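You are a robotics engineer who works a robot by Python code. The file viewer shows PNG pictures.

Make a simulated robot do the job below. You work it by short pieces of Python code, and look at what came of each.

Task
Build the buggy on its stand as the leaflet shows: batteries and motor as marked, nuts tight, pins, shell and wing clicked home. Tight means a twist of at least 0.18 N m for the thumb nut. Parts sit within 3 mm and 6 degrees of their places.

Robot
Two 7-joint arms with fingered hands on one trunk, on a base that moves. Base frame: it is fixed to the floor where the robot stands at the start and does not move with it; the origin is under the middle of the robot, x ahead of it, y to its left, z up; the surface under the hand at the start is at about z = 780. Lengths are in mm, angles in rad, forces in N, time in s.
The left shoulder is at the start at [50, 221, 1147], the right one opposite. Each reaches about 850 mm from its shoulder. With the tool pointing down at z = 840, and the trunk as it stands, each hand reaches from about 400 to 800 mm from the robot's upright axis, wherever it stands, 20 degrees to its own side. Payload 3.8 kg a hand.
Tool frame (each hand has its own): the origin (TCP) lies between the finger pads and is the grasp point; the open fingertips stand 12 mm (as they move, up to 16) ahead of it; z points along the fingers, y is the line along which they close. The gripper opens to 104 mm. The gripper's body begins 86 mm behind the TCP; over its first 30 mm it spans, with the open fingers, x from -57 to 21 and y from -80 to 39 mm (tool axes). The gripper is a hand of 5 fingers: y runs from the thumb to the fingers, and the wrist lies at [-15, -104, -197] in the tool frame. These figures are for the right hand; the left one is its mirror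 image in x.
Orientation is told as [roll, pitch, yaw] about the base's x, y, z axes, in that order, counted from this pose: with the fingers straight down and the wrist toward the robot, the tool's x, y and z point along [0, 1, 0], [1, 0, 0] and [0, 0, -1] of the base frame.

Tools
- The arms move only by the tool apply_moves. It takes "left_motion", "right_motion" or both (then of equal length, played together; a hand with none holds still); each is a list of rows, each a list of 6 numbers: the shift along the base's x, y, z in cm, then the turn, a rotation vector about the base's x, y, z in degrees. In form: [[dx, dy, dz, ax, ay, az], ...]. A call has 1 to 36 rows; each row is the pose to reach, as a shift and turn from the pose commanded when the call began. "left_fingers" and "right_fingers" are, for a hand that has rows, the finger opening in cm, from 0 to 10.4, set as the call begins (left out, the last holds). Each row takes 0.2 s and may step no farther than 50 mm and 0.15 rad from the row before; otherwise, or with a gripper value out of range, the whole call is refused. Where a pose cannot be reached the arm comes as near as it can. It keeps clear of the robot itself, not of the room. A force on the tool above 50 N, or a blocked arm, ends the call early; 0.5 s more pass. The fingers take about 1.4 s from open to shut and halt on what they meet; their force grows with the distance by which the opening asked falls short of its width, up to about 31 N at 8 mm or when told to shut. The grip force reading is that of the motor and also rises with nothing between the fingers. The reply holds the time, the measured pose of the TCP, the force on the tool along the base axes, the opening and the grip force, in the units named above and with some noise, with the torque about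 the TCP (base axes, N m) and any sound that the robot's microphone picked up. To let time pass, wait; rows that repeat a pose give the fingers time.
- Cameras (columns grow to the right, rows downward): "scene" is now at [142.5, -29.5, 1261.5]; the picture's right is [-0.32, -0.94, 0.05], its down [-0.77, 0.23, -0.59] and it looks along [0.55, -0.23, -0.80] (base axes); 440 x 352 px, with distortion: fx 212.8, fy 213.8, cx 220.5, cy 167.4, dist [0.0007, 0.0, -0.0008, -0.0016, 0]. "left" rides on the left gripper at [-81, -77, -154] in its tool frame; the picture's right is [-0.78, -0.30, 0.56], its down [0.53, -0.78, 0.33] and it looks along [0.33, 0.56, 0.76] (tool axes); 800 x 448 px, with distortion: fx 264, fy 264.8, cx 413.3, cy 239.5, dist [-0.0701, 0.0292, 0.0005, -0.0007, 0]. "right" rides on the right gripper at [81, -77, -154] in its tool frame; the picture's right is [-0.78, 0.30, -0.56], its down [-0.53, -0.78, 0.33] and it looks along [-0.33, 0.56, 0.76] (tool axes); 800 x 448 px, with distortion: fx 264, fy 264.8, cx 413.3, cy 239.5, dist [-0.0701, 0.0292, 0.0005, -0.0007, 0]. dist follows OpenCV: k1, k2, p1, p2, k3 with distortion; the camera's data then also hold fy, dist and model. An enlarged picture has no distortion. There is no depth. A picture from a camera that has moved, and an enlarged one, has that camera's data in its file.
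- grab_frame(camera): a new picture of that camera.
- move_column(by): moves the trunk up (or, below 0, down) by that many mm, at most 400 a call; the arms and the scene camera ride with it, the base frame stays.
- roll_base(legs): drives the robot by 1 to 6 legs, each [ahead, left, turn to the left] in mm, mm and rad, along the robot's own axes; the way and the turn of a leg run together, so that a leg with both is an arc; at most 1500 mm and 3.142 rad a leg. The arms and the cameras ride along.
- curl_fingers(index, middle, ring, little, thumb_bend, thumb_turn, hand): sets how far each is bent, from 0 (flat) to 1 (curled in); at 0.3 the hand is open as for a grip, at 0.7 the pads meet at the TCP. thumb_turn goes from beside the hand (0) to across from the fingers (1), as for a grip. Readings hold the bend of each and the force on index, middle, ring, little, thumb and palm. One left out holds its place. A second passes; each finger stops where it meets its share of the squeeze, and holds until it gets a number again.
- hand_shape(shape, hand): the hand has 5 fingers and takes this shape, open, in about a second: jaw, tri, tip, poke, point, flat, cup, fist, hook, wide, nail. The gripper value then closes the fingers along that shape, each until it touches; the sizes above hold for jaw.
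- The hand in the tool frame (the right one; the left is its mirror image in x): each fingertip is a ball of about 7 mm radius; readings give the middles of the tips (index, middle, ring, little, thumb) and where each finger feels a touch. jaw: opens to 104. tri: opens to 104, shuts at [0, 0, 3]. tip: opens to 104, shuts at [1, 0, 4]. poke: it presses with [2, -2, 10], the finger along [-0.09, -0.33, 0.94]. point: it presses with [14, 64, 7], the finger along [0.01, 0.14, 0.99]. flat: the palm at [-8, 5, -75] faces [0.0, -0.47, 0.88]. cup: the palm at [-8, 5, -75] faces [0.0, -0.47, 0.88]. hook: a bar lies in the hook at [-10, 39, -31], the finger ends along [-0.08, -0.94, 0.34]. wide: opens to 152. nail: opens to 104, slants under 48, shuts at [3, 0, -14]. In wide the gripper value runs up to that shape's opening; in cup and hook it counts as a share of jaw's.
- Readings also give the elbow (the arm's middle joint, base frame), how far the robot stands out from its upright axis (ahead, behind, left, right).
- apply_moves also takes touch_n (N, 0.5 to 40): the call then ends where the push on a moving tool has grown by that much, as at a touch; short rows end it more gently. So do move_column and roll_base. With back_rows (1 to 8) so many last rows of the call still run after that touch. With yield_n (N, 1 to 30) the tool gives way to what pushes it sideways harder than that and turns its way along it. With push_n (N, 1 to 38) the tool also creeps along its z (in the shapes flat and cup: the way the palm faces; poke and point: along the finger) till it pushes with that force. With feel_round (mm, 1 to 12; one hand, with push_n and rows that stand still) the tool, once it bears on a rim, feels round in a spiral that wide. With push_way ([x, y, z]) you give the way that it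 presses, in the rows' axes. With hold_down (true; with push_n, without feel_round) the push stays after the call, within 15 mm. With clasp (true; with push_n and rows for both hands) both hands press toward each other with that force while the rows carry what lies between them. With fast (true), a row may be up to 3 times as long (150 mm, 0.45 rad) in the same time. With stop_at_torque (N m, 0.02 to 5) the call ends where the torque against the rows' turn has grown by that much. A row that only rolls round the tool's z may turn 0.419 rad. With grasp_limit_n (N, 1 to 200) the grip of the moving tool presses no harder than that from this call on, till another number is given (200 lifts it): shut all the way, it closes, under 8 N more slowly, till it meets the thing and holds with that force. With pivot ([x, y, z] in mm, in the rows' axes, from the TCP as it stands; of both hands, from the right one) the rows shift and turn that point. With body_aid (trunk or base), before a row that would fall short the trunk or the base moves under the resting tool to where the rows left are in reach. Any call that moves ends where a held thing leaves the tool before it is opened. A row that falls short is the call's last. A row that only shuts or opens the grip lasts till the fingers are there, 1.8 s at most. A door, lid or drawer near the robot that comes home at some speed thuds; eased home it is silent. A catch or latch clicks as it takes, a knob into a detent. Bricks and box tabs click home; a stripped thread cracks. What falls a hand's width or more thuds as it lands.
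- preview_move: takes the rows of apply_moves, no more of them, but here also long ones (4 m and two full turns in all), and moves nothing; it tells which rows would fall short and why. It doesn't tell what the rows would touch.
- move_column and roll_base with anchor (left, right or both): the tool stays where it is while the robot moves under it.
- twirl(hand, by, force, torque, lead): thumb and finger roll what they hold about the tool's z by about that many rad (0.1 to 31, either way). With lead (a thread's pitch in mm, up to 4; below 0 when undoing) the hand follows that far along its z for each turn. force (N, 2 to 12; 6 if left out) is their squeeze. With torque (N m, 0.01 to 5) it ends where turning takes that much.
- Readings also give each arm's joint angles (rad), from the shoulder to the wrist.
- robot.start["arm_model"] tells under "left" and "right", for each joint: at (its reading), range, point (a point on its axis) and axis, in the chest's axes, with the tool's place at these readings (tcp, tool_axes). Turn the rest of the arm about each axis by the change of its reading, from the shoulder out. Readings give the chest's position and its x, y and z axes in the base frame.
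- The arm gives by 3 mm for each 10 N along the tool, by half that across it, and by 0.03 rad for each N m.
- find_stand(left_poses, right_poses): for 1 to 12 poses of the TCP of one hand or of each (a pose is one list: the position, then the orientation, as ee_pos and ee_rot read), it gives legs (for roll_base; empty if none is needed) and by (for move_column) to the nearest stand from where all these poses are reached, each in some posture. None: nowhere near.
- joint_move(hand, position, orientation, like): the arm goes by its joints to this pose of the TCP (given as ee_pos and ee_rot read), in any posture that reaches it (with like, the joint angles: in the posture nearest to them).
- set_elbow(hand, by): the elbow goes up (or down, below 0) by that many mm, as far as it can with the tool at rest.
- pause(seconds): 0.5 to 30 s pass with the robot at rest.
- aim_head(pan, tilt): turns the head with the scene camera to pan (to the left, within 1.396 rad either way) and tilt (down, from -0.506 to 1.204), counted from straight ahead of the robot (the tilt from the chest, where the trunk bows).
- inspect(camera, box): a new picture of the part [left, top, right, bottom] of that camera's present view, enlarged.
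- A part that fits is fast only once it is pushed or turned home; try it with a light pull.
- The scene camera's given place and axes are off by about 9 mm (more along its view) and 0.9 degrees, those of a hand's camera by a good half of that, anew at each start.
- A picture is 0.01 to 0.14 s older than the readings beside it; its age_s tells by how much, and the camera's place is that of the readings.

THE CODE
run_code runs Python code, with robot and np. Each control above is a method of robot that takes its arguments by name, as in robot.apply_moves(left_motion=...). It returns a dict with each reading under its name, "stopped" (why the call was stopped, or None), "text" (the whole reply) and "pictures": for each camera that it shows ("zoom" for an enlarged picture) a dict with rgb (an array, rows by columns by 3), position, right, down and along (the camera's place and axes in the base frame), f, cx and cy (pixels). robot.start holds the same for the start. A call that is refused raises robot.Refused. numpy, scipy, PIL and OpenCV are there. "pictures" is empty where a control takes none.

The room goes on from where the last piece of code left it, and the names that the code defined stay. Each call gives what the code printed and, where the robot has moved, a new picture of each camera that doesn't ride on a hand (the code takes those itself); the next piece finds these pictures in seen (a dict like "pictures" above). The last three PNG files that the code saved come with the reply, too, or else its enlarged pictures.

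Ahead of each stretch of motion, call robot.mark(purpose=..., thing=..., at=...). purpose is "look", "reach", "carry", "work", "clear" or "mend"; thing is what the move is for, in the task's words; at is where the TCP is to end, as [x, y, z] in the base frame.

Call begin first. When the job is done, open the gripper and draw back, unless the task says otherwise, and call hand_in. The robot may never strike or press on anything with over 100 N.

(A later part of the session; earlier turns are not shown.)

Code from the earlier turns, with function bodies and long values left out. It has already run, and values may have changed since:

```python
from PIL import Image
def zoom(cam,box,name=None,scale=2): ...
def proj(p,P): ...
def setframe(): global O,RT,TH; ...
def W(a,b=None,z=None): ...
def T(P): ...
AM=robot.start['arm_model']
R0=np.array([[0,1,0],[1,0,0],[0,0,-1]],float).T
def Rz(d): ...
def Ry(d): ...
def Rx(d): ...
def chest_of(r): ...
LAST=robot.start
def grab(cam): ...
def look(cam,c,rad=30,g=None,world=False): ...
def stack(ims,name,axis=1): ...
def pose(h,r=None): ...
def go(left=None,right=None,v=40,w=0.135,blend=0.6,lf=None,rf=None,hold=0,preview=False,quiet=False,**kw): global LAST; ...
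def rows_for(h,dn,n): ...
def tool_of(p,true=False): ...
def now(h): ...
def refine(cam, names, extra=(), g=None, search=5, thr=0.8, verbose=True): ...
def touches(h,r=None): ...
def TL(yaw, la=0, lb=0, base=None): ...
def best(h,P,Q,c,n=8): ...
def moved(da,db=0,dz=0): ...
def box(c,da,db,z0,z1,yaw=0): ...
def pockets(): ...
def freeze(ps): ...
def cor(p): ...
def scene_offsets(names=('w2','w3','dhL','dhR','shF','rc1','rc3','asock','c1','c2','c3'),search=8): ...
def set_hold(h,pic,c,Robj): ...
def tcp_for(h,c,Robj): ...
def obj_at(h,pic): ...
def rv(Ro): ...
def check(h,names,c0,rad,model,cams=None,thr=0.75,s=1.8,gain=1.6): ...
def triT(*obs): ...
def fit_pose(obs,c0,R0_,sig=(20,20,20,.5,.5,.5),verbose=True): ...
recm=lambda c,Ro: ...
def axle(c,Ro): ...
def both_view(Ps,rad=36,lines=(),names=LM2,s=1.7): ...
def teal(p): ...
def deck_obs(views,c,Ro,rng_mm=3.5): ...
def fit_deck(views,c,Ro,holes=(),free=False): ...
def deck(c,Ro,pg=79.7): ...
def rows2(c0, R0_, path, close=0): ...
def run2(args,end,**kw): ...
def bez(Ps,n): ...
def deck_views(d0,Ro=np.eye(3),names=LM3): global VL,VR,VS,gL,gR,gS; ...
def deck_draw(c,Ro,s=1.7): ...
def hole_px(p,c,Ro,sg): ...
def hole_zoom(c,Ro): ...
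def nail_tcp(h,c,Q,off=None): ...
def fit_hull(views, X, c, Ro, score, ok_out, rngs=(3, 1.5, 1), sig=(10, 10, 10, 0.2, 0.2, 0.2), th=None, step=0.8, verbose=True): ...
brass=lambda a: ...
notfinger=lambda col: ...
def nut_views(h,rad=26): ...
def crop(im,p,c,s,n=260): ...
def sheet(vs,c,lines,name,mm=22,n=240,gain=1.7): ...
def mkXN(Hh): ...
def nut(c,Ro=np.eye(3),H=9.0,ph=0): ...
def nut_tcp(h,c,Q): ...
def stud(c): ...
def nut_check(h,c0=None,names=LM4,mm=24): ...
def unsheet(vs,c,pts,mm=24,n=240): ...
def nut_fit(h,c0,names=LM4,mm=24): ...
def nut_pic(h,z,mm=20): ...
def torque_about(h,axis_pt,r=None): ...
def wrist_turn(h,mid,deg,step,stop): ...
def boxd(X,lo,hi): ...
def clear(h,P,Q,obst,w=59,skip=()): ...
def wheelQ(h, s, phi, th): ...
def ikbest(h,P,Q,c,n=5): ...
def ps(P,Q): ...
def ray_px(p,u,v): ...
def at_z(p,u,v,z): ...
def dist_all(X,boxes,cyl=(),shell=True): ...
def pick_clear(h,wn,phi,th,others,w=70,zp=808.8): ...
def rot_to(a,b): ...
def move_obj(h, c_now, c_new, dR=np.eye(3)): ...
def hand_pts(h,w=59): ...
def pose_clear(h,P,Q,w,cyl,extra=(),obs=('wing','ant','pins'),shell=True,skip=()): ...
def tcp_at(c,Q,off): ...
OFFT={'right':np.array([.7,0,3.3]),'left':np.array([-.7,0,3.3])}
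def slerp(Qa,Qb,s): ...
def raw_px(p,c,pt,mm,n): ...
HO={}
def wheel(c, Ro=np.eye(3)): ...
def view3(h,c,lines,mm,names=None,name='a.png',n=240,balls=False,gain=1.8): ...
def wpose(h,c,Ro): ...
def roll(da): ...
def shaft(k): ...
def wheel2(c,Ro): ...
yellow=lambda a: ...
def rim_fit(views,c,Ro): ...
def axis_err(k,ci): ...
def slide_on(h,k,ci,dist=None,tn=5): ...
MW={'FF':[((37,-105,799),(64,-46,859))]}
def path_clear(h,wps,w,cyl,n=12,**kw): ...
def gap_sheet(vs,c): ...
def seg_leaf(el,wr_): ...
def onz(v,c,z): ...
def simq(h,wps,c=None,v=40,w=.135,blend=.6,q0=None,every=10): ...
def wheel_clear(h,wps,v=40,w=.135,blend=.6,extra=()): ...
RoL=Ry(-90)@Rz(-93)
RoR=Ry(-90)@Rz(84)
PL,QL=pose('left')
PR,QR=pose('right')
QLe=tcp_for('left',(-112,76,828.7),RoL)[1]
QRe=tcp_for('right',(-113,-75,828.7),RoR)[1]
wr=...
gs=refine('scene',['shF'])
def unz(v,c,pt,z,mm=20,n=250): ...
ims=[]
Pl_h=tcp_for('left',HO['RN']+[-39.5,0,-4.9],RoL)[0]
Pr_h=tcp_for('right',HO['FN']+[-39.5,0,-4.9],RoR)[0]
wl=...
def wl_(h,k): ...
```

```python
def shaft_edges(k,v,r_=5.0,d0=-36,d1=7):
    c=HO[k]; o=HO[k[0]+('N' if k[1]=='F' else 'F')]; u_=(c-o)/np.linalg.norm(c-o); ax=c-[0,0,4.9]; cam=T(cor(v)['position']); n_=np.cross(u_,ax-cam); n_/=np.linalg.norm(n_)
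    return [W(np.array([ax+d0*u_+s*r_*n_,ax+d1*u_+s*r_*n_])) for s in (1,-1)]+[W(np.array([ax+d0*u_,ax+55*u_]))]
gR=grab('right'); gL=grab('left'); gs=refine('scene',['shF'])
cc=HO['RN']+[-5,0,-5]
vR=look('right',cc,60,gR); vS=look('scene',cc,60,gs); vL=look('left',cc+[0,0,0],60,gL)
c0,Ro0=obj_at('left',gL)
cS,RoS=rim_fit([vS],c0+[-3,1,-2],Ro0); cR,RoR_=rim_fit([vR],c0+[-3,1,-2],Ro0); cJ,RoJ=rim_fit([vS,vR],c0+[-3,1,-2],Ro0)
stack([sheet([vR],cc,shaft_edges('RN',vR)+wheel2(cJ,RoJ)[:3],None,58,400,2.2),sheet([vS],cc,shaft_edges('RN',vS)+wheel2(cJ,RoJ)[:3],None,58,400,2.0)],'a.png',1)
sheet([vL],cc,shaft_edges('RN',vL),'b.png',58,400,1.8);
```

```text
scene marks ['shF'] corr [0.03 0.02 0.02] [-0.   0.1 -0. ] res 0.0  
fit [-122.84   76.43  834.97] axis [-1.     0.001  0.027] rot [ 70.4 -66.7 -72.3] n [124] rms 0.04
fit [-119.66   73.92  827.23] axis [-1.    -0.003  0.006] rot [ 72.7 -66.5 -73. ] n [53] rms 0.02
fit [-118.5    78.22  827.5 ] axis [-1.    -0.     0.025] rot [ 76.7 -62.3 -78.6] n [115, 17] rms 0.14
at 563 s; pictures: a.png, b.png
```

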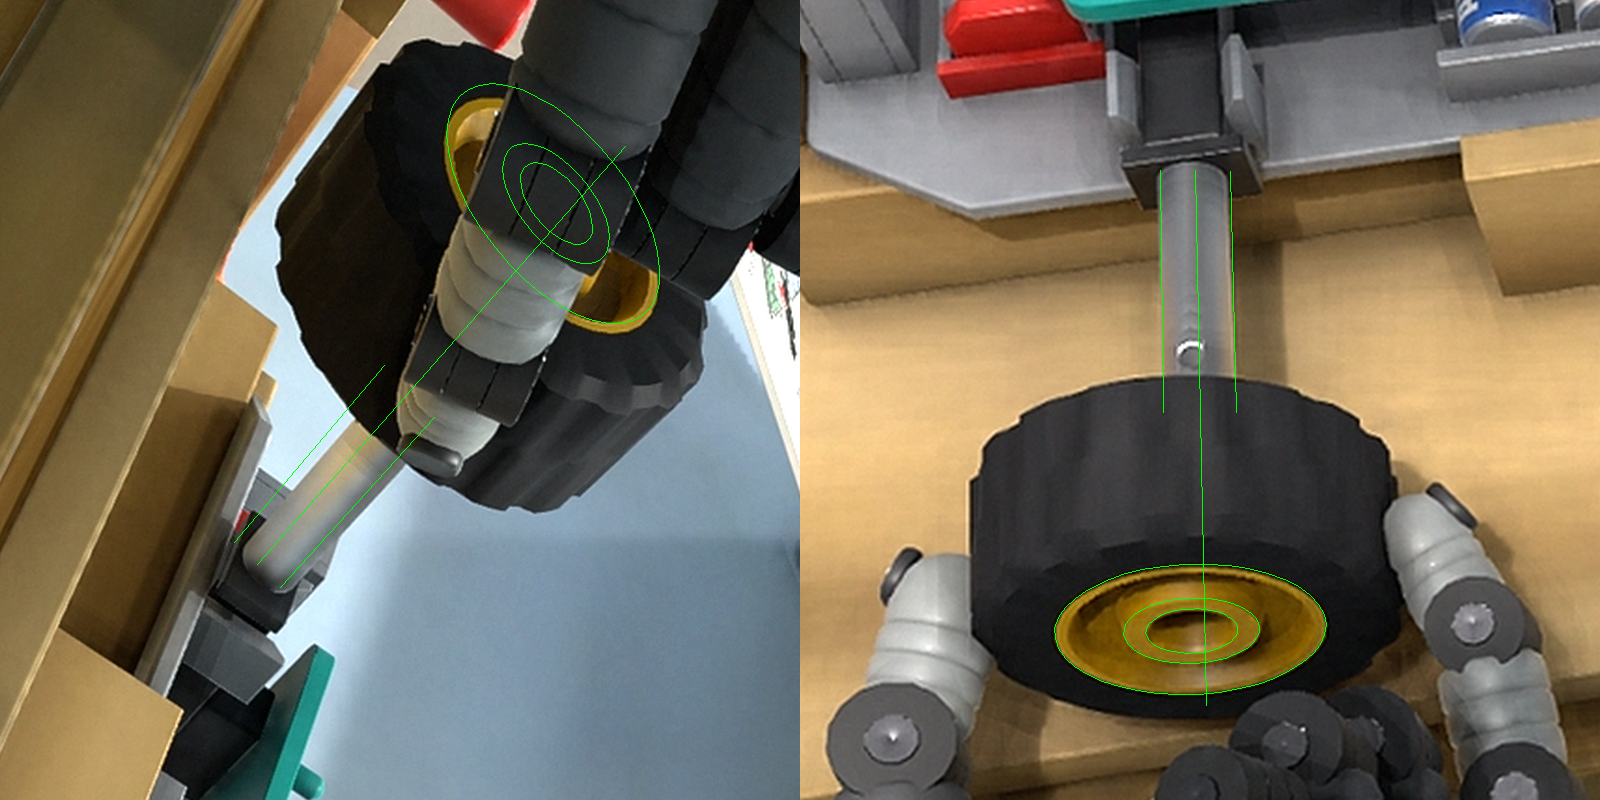

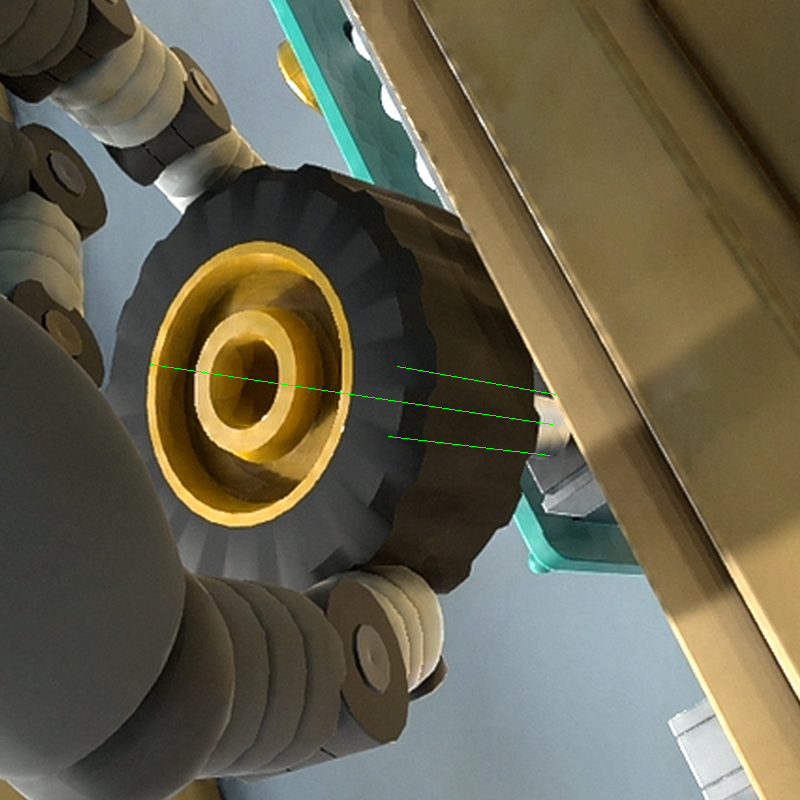

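```python
cw=np.array([-117.9,78.3,826.35]); u_=(HO['RN']-HO['RF']); u_[2]=0; u_/=np.linalg.norm(u_); ax=HO['RN']-[0,0,4.9]
dR=Rz(-1.1)@Ry(-.4)
def at(d): return move_obj('left',cw,ax+u_*d+[0,0,.1],dR)
wp=[(*at(38),2.5),(*at(30),3),(*at(-1),5),(*at(-9.3),2.5)]
robot.mark(purpose='carry',thing='rear near wheel onto its axle',at=[float(x) for x in W(wp[-1][0])])
r=go(left=wp,touch_n=4,blend=.3); print(touches('left'))
g,vs=view3('left',HO['RN']+[12,0,-5],wl_('left','RN'),45,name='b.png',n=280)
```

```text
t 566.8 stopped: None
left T [-60.9  75.8 829.7] yaw -90.8 z [ 0.986 -0.023  0.167] F [-0.1 -0.  -0.7] M [0.01 0.03 0.01] w 49.5 gf 14.1 ff [13.2, 0.0, 0.0, 0.1, 14.0, 0.0]
   q [ 0.71  1.   -1.67  2.02 -1.65 -0.88  0.64] el [-335.  447.  995.] tips [-0.5, 31.3, 3.9] [-0.6, -33.7, 3.1]
  > left_touch: [[-1.8, 28.0, 3.7], -, -, -, [-0.4, -28.6, 2.7]]
  > right_touch: [[-1.2, 27.5, 4.2], -, -, -, [0.2, -28.7, 2.7]]
[[-1.8, 28.0, 3.7], None, None, None, [-0.4, -28.6, 2.7]]
no marks
no marks
scene marks ['shF'] corr [0.06 0.01 0.04] [-0.   0.2 -0. ] res 0.0  
left pinch centre [-56.8  75.9 830. ]
wheel [-63.9  73.  831. ] [-1.     0.016 -0.008]
at 567 s; pictures: scene, b.png
```

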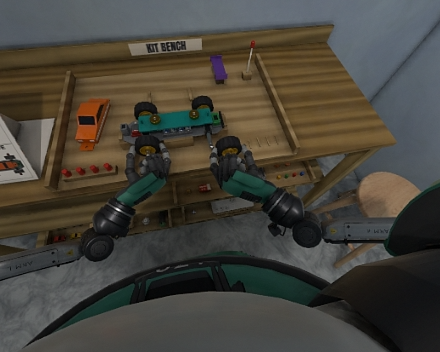

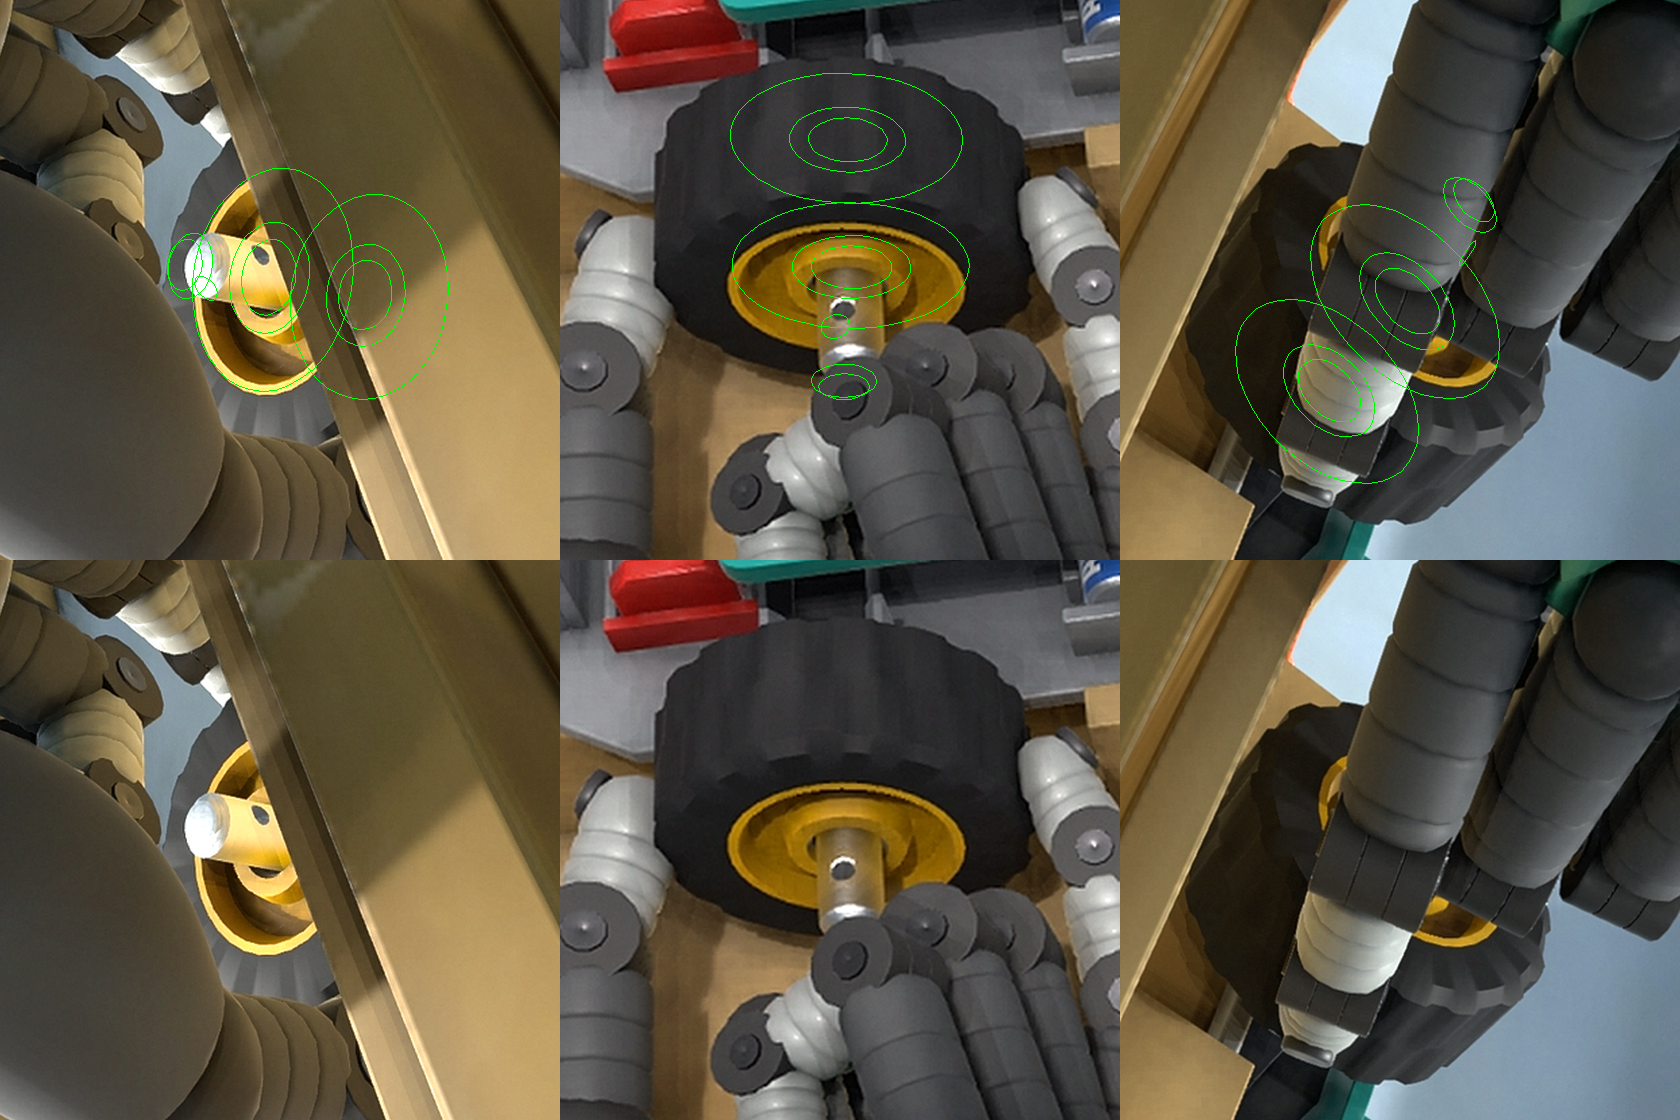

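```python
gs=refine('scene',['shF']); v=look('scene',HO['RN']+[8,0,-3],28,gs)
c0,Ro0=obj_at('left',g); cS,RoS=rim_fit([v],c0+[-2,1,-2],Ro0); cS2=onz(v,cS,828.7); print(cS2)
sheet([v],HO['RN'],wheel2(cS,RoS)[:3],'a.png',20,250,2.2)
print(unz(v,HO['RN'],(266,216),833.6))
```

```text
scene marks ['shF'] corr [0.06 0.01 0.04] [-0.   0.2 -0. ] res 0.0  
fit [-72.66  72.22 837.97] axis [-1.     0.016  0.026] rot [ 72.9 -65.5 -75.9] n [104] rms 0.04
[-66.22302765  74.37486203 828.7       ]
[-73.14696651  74.11668901 833.6       ]
at 567 s; pictures: a.png
```

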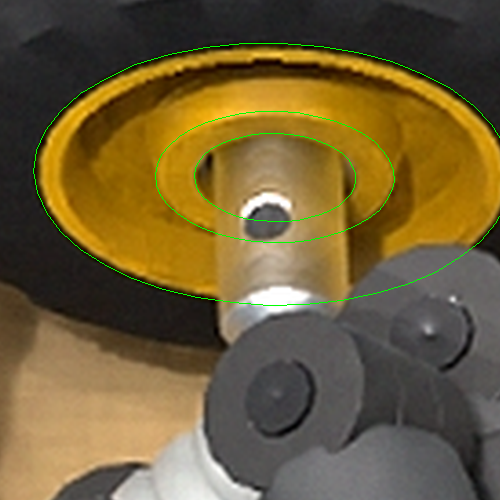

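```python
P,Q=pose('left')
robot.mark(purpose='work',thing='rear near wheel against its collar',at=[float(x) for x in W(P-u_*3)])
r=go(left=[(P-u_*3.5+[0,0,-.3],Q,1.0)],touch_n=3,blend=.2); print(touches('left'))
gs=refine('scene',['shF']); v=look('scene',HO['RN']+[8,0,-3],28,gs)
cS,RoS=rim_fit([v],cS2+[1.5,0,0],RoS); cS2=onz(v,cS,828.7); print(cS2)
sheet([v],HO['RN'],wheel2(cS,RoS)[:3],'a.png',20,250,2.2);
```

```text
t 568.2 stopped: None
left T [-57.9  75.9 829.9] yaw -90.8 z [ 0.986 -0.022  0.166] F [-1.9 -0.1 -1.2] M [-0.02  0.03  0.  ] w 49.6 gf 14.1 ff [13.7, 0.0, 0.0, 0.0, 14.0, 0.1]
   q [ 0.72  1.   -1.67  2.02 -1.65 -0.88  0.65] el [-333.  448.  998.] tips [-0.5, 31.3, 3.9] [-0.6, -33.7, 3.1]
  > left_touch: [[-0.8, 27.5, 3.6], -, -, -, [-0.6, -29.0, 3.4]]
  > right_touch: [[-1.1, 28.1, 3.8], -, -, -, [0.4, -29.4, 2.6]]
[[-0.8, 27.5, 3.6], None, None, None, [-0.6, -29.0, 3.4]]
scene marks ['shF'] corr [0.05 0.01 0.03] [-0.   0.1 -0. ] res 0.0  
fit [-69.78  73.01 837.96] axis [-1.     0.017  0.021] rot [ 72.9 -65.9 -75.5] n [103] rms 0.05
[-63.28738541  75.18155983 828.7       ]
at 568 s; pictures: scene, a.png
```

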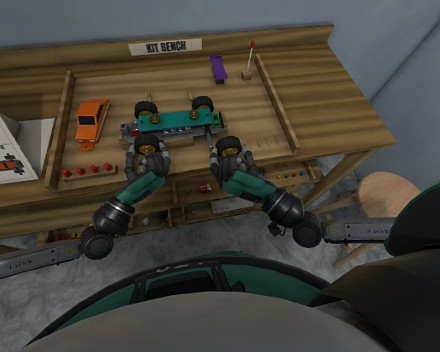

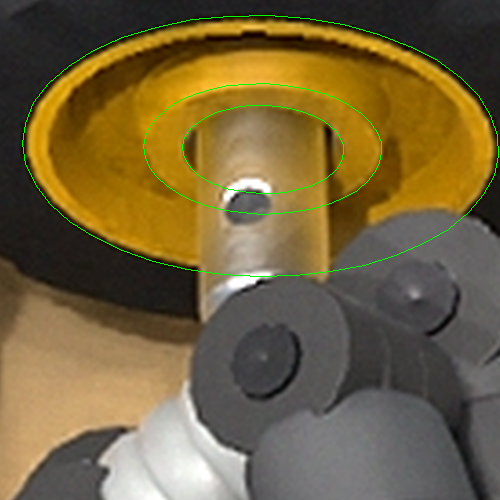

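```python
n_=unz(v,HO['RN'],(248,201),833.6); print(n_); d=n_-HO['RN']; HO['RN']=n_; HO['RF']=HO['RF']+[d[0],0,0]
v2=look('scene',HO['FN']+[10,0,-3],28,gs)
sheet([v2],HO['FN'],shaft('FN'),'a.png',20,250,2.2);
```

```text
[-71.43536307  75.43268892 833.6       ]
at 568 s; pictures: a.png
```

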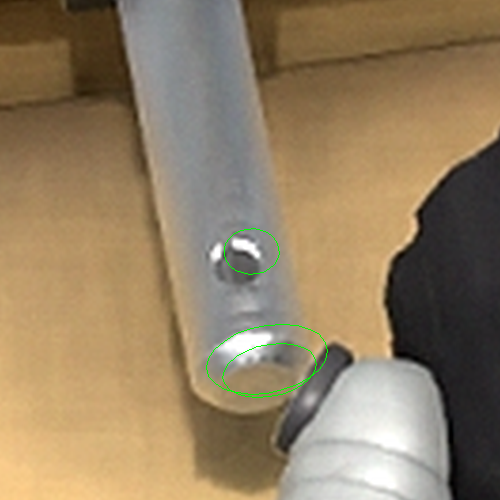

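```python
n_=unz(v2,HO['FN'],(236,257),833.6); print(n_); d=n_-HO['FN']; HO['FN']=n_; HO['FF']=HO['FF']+[d[0],-d[1]*0,0]
MW['RN']=[((-64,46,799),(-37,104,859))]
P,Q=pose('left')
robot.mark(purpose='clear',thing='rear near wheel',at=[float(x) for x in W((-118,114,858))])
r=go(left=[(P+u_*.8,Q,1)],lf=68,blend=.2,hold=2)
P,Q=pose('left'); PR,QR=pose('right')
uF=HO['FN']-HO['FF']; uF[2]=0; uF/=np.linalg.norm(uF); print(uF)
RoR=Rz(-np.degrees(np.arctan2(uF[1],-uF[0])))@Ry(-90.8)@Rz(84)
Pr_h,QRe=tcp_for('right',HO['FN']+[-37.5,-.5,-3.2],RoR); print(Pr_h)
robot.mark(purpose='carry',thing='front near wheel',at=[float(x) for x in W(Pr_h)])
r=go(left=[(P+u_*10,Q,8),(P+u_*38,Q,20),((-118,114,858),wheelQ('left',-1,0,-84),20)],right=[(PR+[0,1,-1],QR,.6),(Pr_h+[-4,-3,8],QRe,14),(Pr_h,QRe,6)],blend=.4)
gR=grab('right'); gL=grab('left'); gs=refine('scene',['shF'])
cc=HO['FN']+[-5,0,-5]
vO=look('left',cc,60,gL); vS=look('scene',cc,60,gs); vW=look('right',cc,60,gR)
c0,Ro0=obj_at('right',gR); print(c0,Ro0[:,2])
cS,RoS=rim_fit([vS],c0+[-2,0,-2],Ro0); cO,RoO=rim_fit([vO],c0+[-2,0,-2],Ro0)
stack([sheet([vO],cc,shaft_edges('FN',vO)+wheel2(cO,RoO)[:3],None,58,400,2.2),sheet([vS],cc,shaft_edges('FN',vS)+wheel2(cS,RoS)[:3],None,58,400,2.0)],'a.png',1)
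sheet([vW],cc,shaft_edges('FN',vW)+wheel2(c0,Ro0)[:3],'b.png',58,400,1.8);
```

```text
[-76.55652917 -74.55492105 833.6       ]
t 570.2 stopped: None
left T [-57.9  74.8 829.3] yaw -91.0 z [ 0.985 -0.025  0.169] F [-0.4 -0.  -0.1] M [ 0.01 -0.02  0.01] w 67.5 gf 0.1 ff [0.1, 0.0, 0.0, 0.0, 0.0, 0.1]
   q [ 0.72  0.99 -1.67  2.01 -1.65 -0.88  0.65] el [-332.  448. 1000.] tips [-0.6, 41.2, 3.9] [-0.5, -42.1, 2.7]
  > right_touch: [[-0.6, 28.4, 4.2], -, -, -, [1.5, -29.0, 3.1]]
[-0.99985713  0.01690308  0.        ]
[-110.99032011  -75.21025315  829.1491125 ]
t 572.5 stopped: None
left T [-118.   113.7  858. ] yaw -90.3 z [ 1.    -0.005  0.   ] F [-0.3 -0.1 -0.6] M [ 0.01 -0.01 -0.03] w 67.5 gf 0.1 ff [0.1, 0.0, 0.0, 0.0, 0.1, 0.0]
   q [ 0.65  1.25 -1.7   2.28 -1.67 -0.92  0.82] el [-376.  483. 1048.] tips [-0.6, 41.2, 3.9] [-0.5, -42.1, 2.7]
right T [-112.7  -73.5  828.4] yaw 89.4 z [ 1.    -0.012  0.01 ] F [ 0.2  0.1 -0.1] M [-0.06 -0.01  0.  ] w 48.7 gf 14.4 ff [13.4, 0.0, 0.1, 0.0, 13.4, 0.0]
   q [ 0.3   1.02 -1.35  2.15 -1.71 -0.79  0.71] el [-403. -457.  980.] tips [-0.1, 32.4, 3.8] [-2.1, -32.7, 3.2]
  > right_touch: [[-1.1, 27.3, 4.3], -, -, -, [-0.1, -28.0, 3.7]]
scene marks ['shF'] corr [0.03 0.02 0.02] [-0.1  0.1 -0. ] res 0.0  
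[-114.87109562  -73.61957569  828.31946385] [-0.9999043   0.0118689  -0.00710777]
fit [-122.21  -73.78  836.94] axis [-1.     0.017  0.005] rot [-66.8 -70.1  65.9] n [91] rms 0.04
fit [-114.75  -74.06  826.85] axis [-0.999  0.034 -0.015] rot [-70.2 -68.9  66.8] n [71] rms 0.02
at 572 s; pictures: scene, a.png, b.png
```

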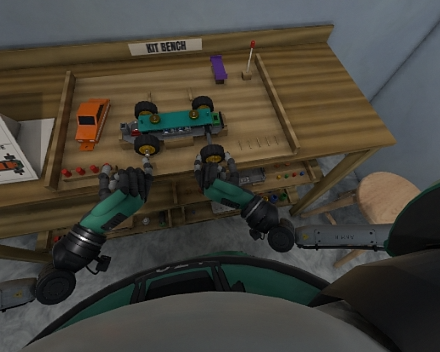

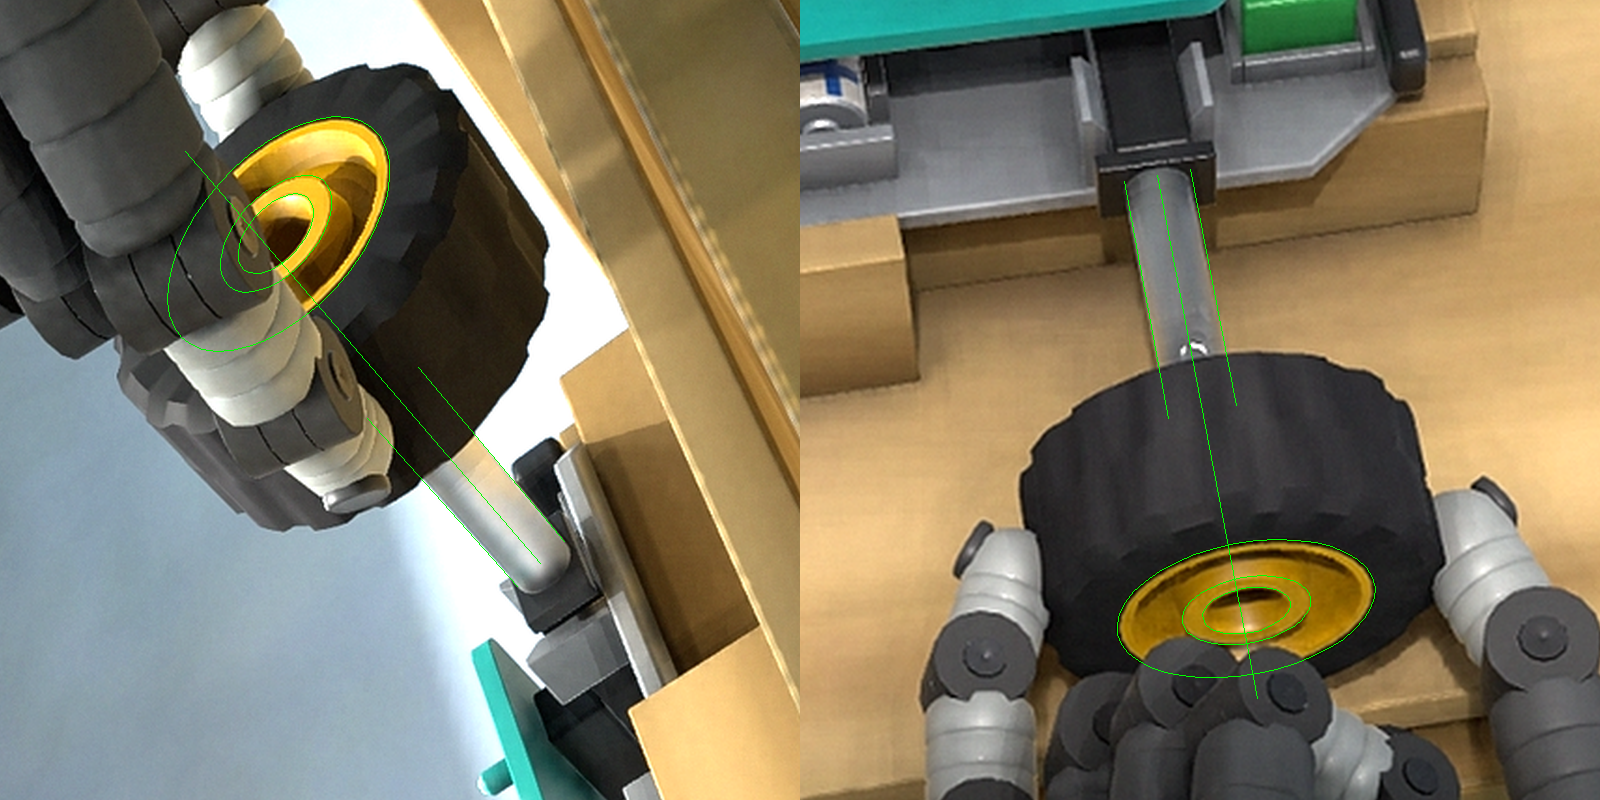

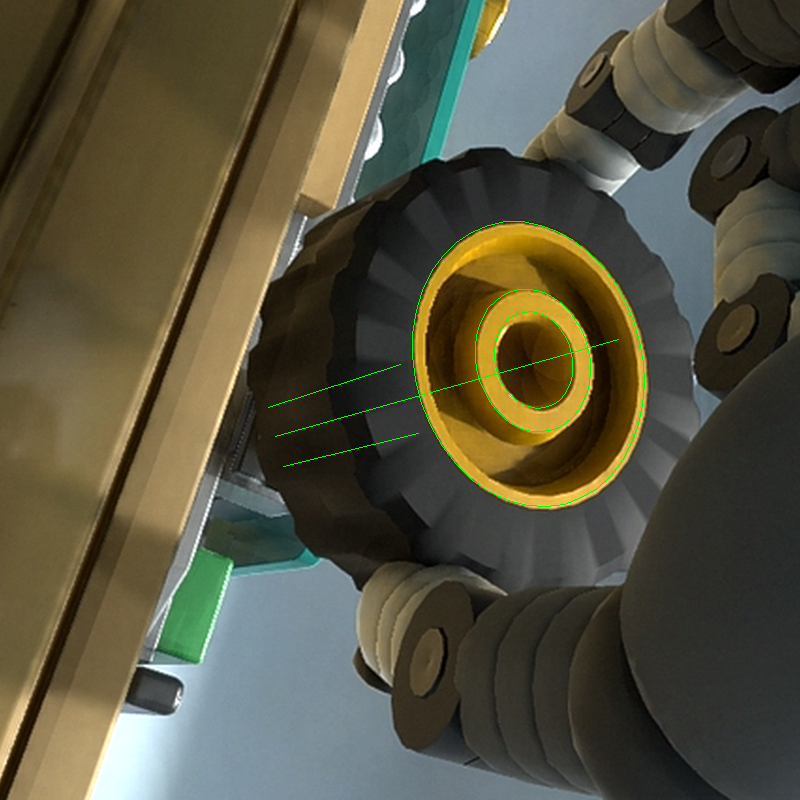

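```python
cw=onz(vS,cS,827.15); print(cw); ax=HO['FN']-[0,0,4.9]
def at(d): return move_obj('right',cw,ax+uF*d+[0,0,-.1],np.eye(3))
wp=[(*at(37.5),2.2),(*at(30),3),(*at(-1),5),(*at(-10.5),2.2)]
robot.mark(purpose='carry',thing='front near wheel onto its axle',at=[float(x) for x in W(wp[-1][0])])
r=go(right=wp,touch_n=3,blend=.3); print(touches('right'))
gs=refine('scene',['shF']); v=look('scene',HO['FN']+[8,0,-3],28,gs); gR=grab('right'); c0,Ro0=obj_at('right',gR)
cS,RoS=rim_fit([v],c0+[-2,0,-1],Ro0); cS2=onz(v,cS,828.7); print(cS2)
vW=look('right',HO['FN'],40,gR)
stack([sheet([v],HO['FN'],wheel2(cS,RoS)[:3],None,20,250,2.2),sheet([vW],HO['FN']+[5,0,-5],[],None,35,250,2.0)],'a.png',1)
```

```text
[-116.57661606  -74.87749398  827.15      ]
t 576.2 stopped: None
right T [-61.5 -72.9 829.8] yaw 89.4 z [ 1.    -0.012  0.008] F [-0.5 -1.   0.4] M [-0.01  0.04  0.  ] w 48.9 gf 14.2 ff [13.6, 0.1, 0.0, 0.0, 13.6, 0.1]
   q [ 0.4   0.98 -1.31  2.08 -1.64 -0.71  0.75] el [-380. -447.  975.] tips [-0.1, 32.4, 3.8] [-0.3, -32.9, 2.6]
  > right_touch: [[-0.8, 28.5, 4.0], -, -, -, [0.1, -28.0, 3.1]]
[[-0.8, 28.5, 4.0], None, None, None, [0.1, -28.0, 3.1]]
scene marks ['shF'] corr [0.04 0.01 0.03] [-0.   0.1 -0. ] res 0.0  
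fit [-72.9  -72.72 838.17] axis [-1.     0.017  0.016] rot [-66.1 -69.8  66. ] n [84] rms 0.03
[-66.32276861 -73.76701907 828.7       ]
at 576 s; pictures: scene, a.png
```

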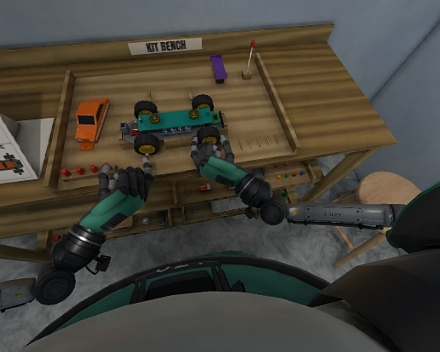

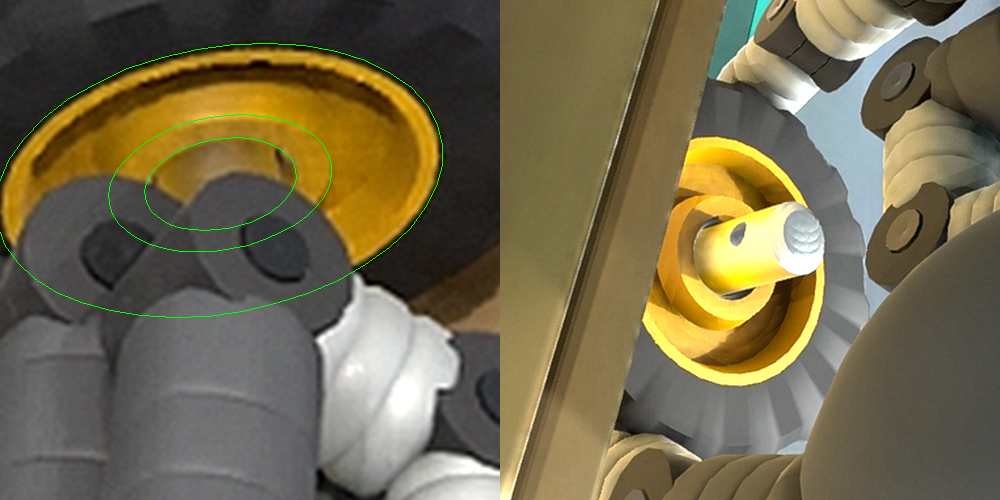

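```python
t2=np.linspace(0,2*np.pi,25)
def tipl(c0,Ro0,gap,dz=0,db=0):
    u=Ro0[:,2]; e=np.cross([0,0,1],u); ax=c0+u*gap+[0,db,dz]
    return [W(ax+[0,0,-4.7]+2.1*(np.cos(t2)[:,None]*e+np.sin(t2)[:,None]*u))]+[W(ax+d*u+r_*(np.cos(t2)[:,None]*e+np.sin(t2)[:,None]*[0,0,1])) for d,r_ in ((7.3,4.9),(8.4,3.8))]
sheet([vW],HO['FN']+[5,0,-5],wheel2(c0,Ro0)[:3]+tipl(c0,Ro0,8.3),'a.png',24,350,2.0);
```

```text
at 576 s; pictures: a.png
```

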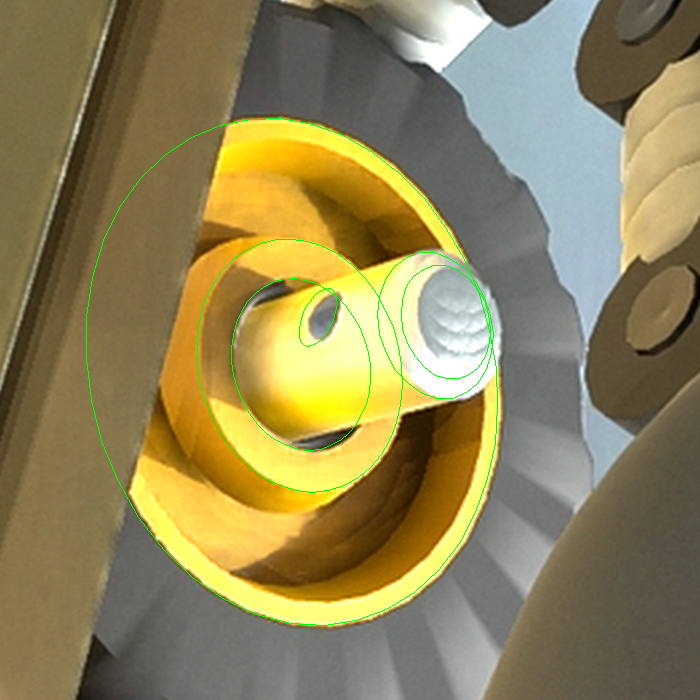

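```python
MW['FN']=[((-67,-103,799),(-40,-45,859))]
def pinQ(s,yaw,lean=12): return RT@Rz(yaw+90)@Ry(lean*s)@Rz(-90)@R0
PINS={'p1':np.array([-85,170.0,822]),'p2':np.array([-85,199.9,822]),'p3':np.array([-85,230.2,822]),'p4':np.array([-85,260.1,822])}
QP=pinQ(-1,-25); Ph=tcp_at(PINS['p1']+[0,0,17],QP,OFFT['left']); print(Ph)
PL,QL=pose('left'); PR,QR=pose('right')
wl=[((-112,135,880),slerp(QL,QP,.35)),((-92,165,872),slerp(QL,QP,.9)),(Ph+[0,0,8],QP,15),(Ph,QP,8)]
QH=TL(95,0,-15); TIPO=np.array([14,64,7.])
Phold=tcp_at(np.array([14,-72,850.7]),QH,TIPO); print(Phold)
wr=[(PR+uF*10,QR,8),(PR+uF*38,QR,20),((-100,-100,880),slerp(QR,QH,.2)),((-30,-128,900),slerp(QR,QH,.8)),(Phold+[0,0,42],QH,20)]
for h,wp,w in (('left',wl,40),('right',wr,68)):
    o=simq(h,wp); print(h,'max err',max(x[2] for x in o),'min margin',min(x[3] for x in o),o[-1][1].round(2),o[-1][4].round())
    print(path_clear(h,wp,w,[]))
go(left=wl,right=wr,preview=True)
for k in PINS:
    for s in (-1,1): print(k,s,[(y,pose_clear('left',tcp_at(PINS[k]-[0,0,6],pinQ(s,y),OFFT['left']),pinQ(s,y),22,[],[((p[0]-6,p[1]-6,790),(p[0]+6,p[1]+6,822)) for j,p in PINS.items() if j!=k],obs=())) for y in (0,-15,-30,-45)])
```

```text
[-85.00059389 169.9987264  842.37342527]
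[  33.52469331 -134.21714152  841.27590044]
left max err 108.91363498958526 min margin 0.0 [ 0.63  1.16 -0.92  2.45  0.48 -1.25  0.72] [-351.  478. 1039.]
[(33.4, 1), (30.2, 1), (22.4, 5), (16.3, 5)]
right max err 2.624483469199702e-10 min margin 0.027499842483181602 [ 1.01  0.74 -0.83  1.43  1.89 -1.35 -1.25] [-248. -405. 1020.]
[(3.8, 0), (3.9, 0), (19.6, 1), (24.6, 1), (24.0, 1)]
18 rows; left hand would fall short: row 6, 7, 8, 9, 10, 11, 12, 13, 14, 15, 16, 17, 18 (row 6: joint 4 at its end (1 is at the shoulder); short by 6.0 mm and 0.122 rad; another posture of the arm reaches the last pose; with body_aid the robot looks for a place from which the rows are in reach)
left fingertips at the last pose, as now bent (base frame): [[387.0, 35.0, 838.0], [354.0, 66.0, 890.0], [361.0, 78.0, 901.0], [367.0, 86.0, 911.0], [327.0, 93.0, 839.0]]
right fingertips at the last pose, as now bent (base frame): [[380.0, -230.0, 888.0], [376.0, -280.0, 940.0], [391.0, -288.0, 945.0], [402.0, -292.0, 951.0], [366.0, -291.0, 872.0]]
p1 -1 [(0, (15.0, 1)), (-15, (14.3, 5)), (-30, (9.6, 5)), (-45, (4.9, 5))]
p1 1 [(0, (15.1, 1)), (-15, (14.1, 5)), (-30, (9.5, 5)), (-45, (4.8, 5))]
p2 -1 [(0, (15.0, 1)), (-15, (14.6, 5)), (-30, (9.9, 5)), (-45, (5.3, 5))]
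p2 1 [(0, (15.1, 1)), (-15, (14.5, 5)), (-30, (9.8, 5)), (-45, (-0.7, 23))]
p3 -1 [(0, (15.0, 1)), (-15, (14.3, 5)), (-30, (9.6, 5)), (-45, (4.9, 5))]
p3 1 [(0, (9.4, 12)), (-15, (12.4, 14)), (-30, (9.5, 5)), (-45, (-4.8, 23))]
p4 -1 [(0, (9.8, 5)), (-15, (4.3, 7)), (-30, (-3.3, 7)), (-45, (-8.5, 7))]
p4 1 [(0, (-0.1, 17)), (-15, (-9.3, 18)), (-30, (-8.8, 7)), (-45, (-23.4, 20))]
at 576 s; pictures: scene
```

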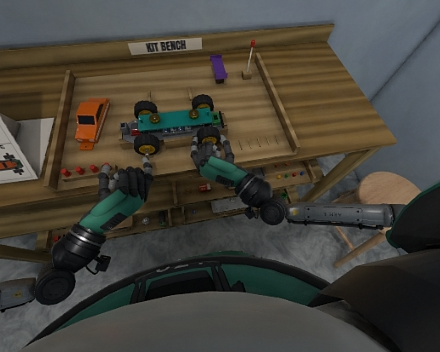

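```python
print([l for l in LAST['text'].split('\n') if l.startswith(('trunk','robot x','stands','chest'))])
print(np.round(AM['left']['range'],2),np.round(AM['right']['range'],2))
ch=chest_of(LAST); base0=np.array([*LAST['robot x, y, heading'][:2],0]) if 'robot x, y, heading' in LAST else None; print(base0, T(base0))
def stand(da,db,dh,dz=0):
    Rr=Rz(dh); return base0+RT@[da,db,dz]+Rr@(ch[0]-base0),Rr@ch[1]
KP={'left':[('pick1',tcp_at(PINS['p1']+[0,0,35],pinQ(-1,-25),OFFT['left']),pinQ(-1,-25)),('pick3',tcp_at(PINS['p3']+[0,0,35],pinQ(1,-15),OFFT['left']),pinQ(1,-15)),
  ('RN',(-72,75,850),pinQ(-1,-90)),('FN',(-75,-75,850),pinQ(-1,-90)),('RF',(78,73,846),pinQ(1,-90)),('FF',(76,-76,846),pinQ(1,-90))],
 'right':[('hold',Phold,QH),('holdup',Phold+[0,0,42],QH),('shpick',(74,218,820),TL(78.5)),('shplace',(0,0,885),TL(179.5)),('ant',(190,-241,898),TL(0)),('wing',(189,-147,842),TL(0)),('antp',(30,50,930),TL(45)),('wingp',(0,124,870),TL(0))]}
def evalst(c,names=None):
    out={}
    for h in KP:
        for n,P,Q in KP[h]:
            if names and n not in names: continue
            b=ikbest(h,P,Q,c,3); out[n]=round(b[0],2) if b else None
    return out
for st in ((0,0,0),(-20,-100,0),(0,-150,0),(40,-100,15),(60,-100,20),(40,-140,15)):
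    print(st,{k:(float(v) if v is not None else None) for k,v in evalst(stand(*st)).items()})
```

```text
['trunk travel left (down, up): [-229.0, 227.0]', 'robot x, y, heading: [-76.4, 26.1, -0.324]', 'stands out: [437.0, 362.0, 556.0, 516.0]', 'chest position: [-65.6, 22.4, 1156.9]', 'chest axes: [[0.938, -0.3188, -0.1362], [0.3218, 0.9468, 0.0], [0.129, -0.0438, 0.9907]]']
[[-1.15  2.97]
 [-0.4   2.57]
 [-2.57  2.57]
 [ 0.03  2.51]
 [-2.86  2.86]
 [-2.01  2.01]
 [-3.    3.  ]] [[-1.15  2.97]
 [-0.4   2.57]
 [-2.57  2.57]
 [ 0.03  2.51]
 [-2.86  2.86]
 [-2.01  2.01]
 [-3.    3.  ]]
[-76.4  26.1   0. ] [-484.30566754   -2.45307299    0.        ]
(0, 0, 0) {'pick1': 0.04, 'pick3': 0.16, 'RN': 0.38, 'FN': 0.55, 'RF': 0.52, 'FF': 0.39, 'hold': 0.67, 'holdup': 0.55, 'shpick': 0.02, 'shplace': 0.12, 'ant': 0.84, 'wing': 0.95, 'antp': 0.77, 'wingp': 0.46}
(-20, -100, 0) {'pick1': 0.13, 'pick3': 0.39, 'RN': 0.47, 'FN': 0.48, 'RF': 0.46, 'FF': 0.56, 'hold': 0.76, 'holdup': 0.74, 'shpick': None, 'shplace': None, 'ant': 0.89, 'wing': 0.48, 'antp': 0.5, 'wingp': 0.06}
(0, -150, 0) {'pick1': 0.13, 'pick3': None, 'RN': 0.44, 'FN': 0.37, 'RF': 0.4, 'FF': 0.51, 'hold': 0.82, 'holdup': 0.78, 'shpick': None, 'shplace': None, 'ant': 0.83, 'wing': 0.52, 'antp': 0.37, 'wingp': None}
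(40, -100, 15) {'pick1': 0.12, 'pick3': 0.38, 'RN': 0.46, 'FN': 0.48, 'RF': 0.46, 'FF': 0.3, 'hold': 0.67, 'holdup': 0.62, 'shpick': 0.25, 'shplace': 0.27, 'ant': 0.68, 'wing': 0.65, 'antp': 0.58, 'wingp': 0.2}
(60, -100, 20) {'pick1': 0.13, 'pick3': 0.38, 'RN': 0.46, 'FN': 0.48, 'RF': 0.4, 'FF': 0.26, 'hold': 0.52, 'holdup': 0.47, 'shpick': 0.46, 'shplace': 0.29, 'ant': 0.54, 'wing': 0.63, 'antp': 0.46, 'wingp': 0.15}
(40, -140, 15) {'pick1': 0.17, 'pick3': 0.47, 'RN': 0.49, 'FN': 0.45, 'RF': 0.43, 'FF': 0.43, 'hold': 0.69, 'holdup': 0.63, 'shpick': None, 'shplace': 0.25, 'ant': 0.52, 'wing': 0.7, 'antp': 0.62, 'wingp': 0.24}
at 576 s; pictures: none, as the robot has not moved
```

```python
gs=grab('scene')
p=zoom('scene',[250,140,439,300]); p['cam']='scene'
def fl(p,u,v,z=0):
    q=cor(p); d=np.array(q['right'])*(u-q['cx'])/q['f']+np.array(q['down'])*(v-q['cy'])/q['f']+np.array(q['along']); o=np.array(q['position']); return T(o+d*(z-o[2])/d[2]).round()
Image.fromarray(np.clip(p['rgb']*1.8,0,255).astype(np.uint8)).save('a.png'); print(p['rgb'].shape)
Image.fromarray(np.clip(gs['rgb']*1.8,0,255).astype(np.uint8)).resize((1320,1056),Image.BICUBIC).save('b.png')
print(robot.start.get('stands out'))
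```

```text
(351, 440, 3)
[590.0, 327.0, 409.0, 558.0]
at 576 s; pictures: a.png, b.png
```

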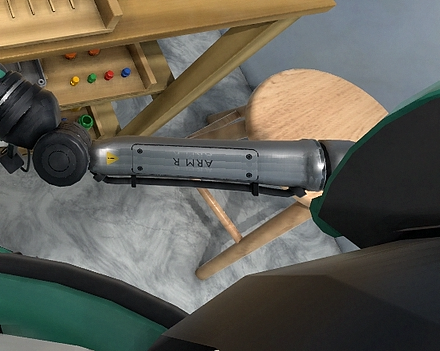

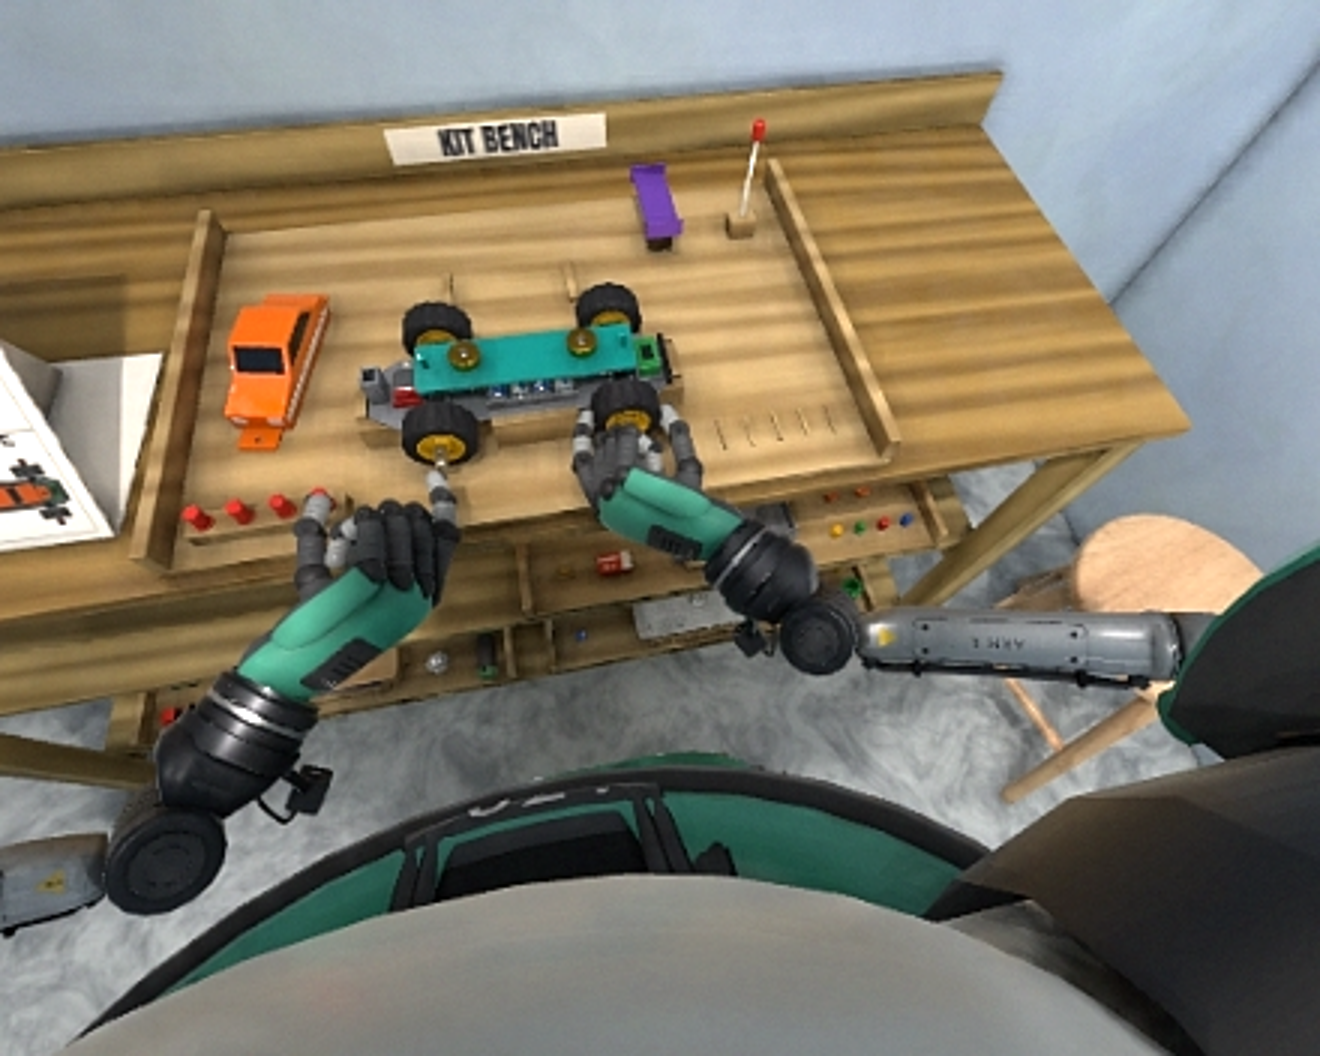

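```python
print('stool foot',fl(p,200,275),'far foot',fl(p,193,135),'seat edge',fl(p,249,110,520),fl(p,249,110,450))
print('bench leg',fl(p,130,135),fl(p,130,135,100))
for z in (0,250,400): print('green bit',z,fl(gs,226,251,z),fl(gs,180,258,z))
for z in (300,450,600): print('shelf edge',z,fl(gs,200,223,z),fl(gs,280,187,z))
for st in ((30,-90,12),(30,-110,12),(40,-100,15),(20,-100,12)):
    KP['left'][0]=('pick1',tcp_at(PINS['p1']+[0,0,42],pinQ(1,-25),OFFT['left']),pinQ(1,-25)); KP['left'][1]=('pick3',tcp_at(PINS['p3']+[0,0,42],pinQ(-1,-20),OFFT['left']),pinQ(-1,-20))
    KP['left']=KP['left'][:6]+[('pick4',tcp_at(PINS['p4']+[0,0,42],pinQ(-1,0),OFFT['left']),pinQ(-1,0))]
    print(st,{k:(float(v) if v is not None else None) for k,v in evalst(stand(*st)).items()})
```

```text
stool foot [-423. -708.    0.] far foot [ -78. -854.    0.] seat edge [-173. -631.  520.] [-154. -688.  450.]
bench leg [ -44. -673.    0.] [ -70. -622.  100.]
green bit 0 [-234. -130.    0.] [-221.  123.    0.]
green bit 250 [-260. -110.  250.] [-250.   94.  250.]
green bit 400 [-276.  -97.  400.] [-267.   76.  400.]
shelf edge 300 [-128.  -15.  300.] [ -27. -429.  300.]
shelf edge 450 [-165.  -17.  450.] [ -80. -366.  450.]
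shelf edge 600 [-202.  -19.  600.] [-133. -303.  600.]
(30, -90, 12) {'pick1': 0.31, 'pick3': 0.15, 'RN': 0.45, 'FN': 0.48, 'RF': 0.5, 'FF': 0.37, 'pick4': 0.15, 'hold': 0.76, 'holdup': 0.7, 'shpick': 0.17, 'shplace': 0.21, 'ant': 0.68, 'wing': 0.83, 'antp': 0.66, 'wingp': 0.4}
(30, -110, 12) {'pick1': 0.35, 'pick3': 0.18, 'RN': 0.46, 'FN': 0.46, 'RF': 0.36, 'FF': 0.44, 'pick4': 0.18, 'hold': 0.76, 'holdup': 0.71, 'shpick': None, 'shplace': 0.23, 'ant': 0.68, 'wing': 0.7, 'antp': 0.61, 'wingp': 0.29}
(40, -100, 15) {'pick1': 0.34, 'pick3': 0.17, 'RN': 0.46, 'FN': 0.48, 'RF': 0.46, 'FF': 0.33, 'pick4': 0.17, 'hold': 0.67, 'holdup': 0.62, 'shpick': 0.25, 'shplace': 0.25, 'ant': 0.71, 'wing': 0.62, 'antp': 0.61, 'wingp': 0.38}
(20, -100, 12) {'pick1': 0.36, 'pick3': 0.2, 'RN': 0.49, 'FN': 0.51, 'RF': 0.4, 'FF': 0.35, 'pick4': 0.2, 'hold': 0.8, 'holdup': 0.69, 'shpick': None, 'shplace': 0.18, 'ant': 0.65, 'wing': 0.7, 'antp': 0.72, 'wingp': 0.34}
at 576 s; pictures: none, as the robot has not moved
```

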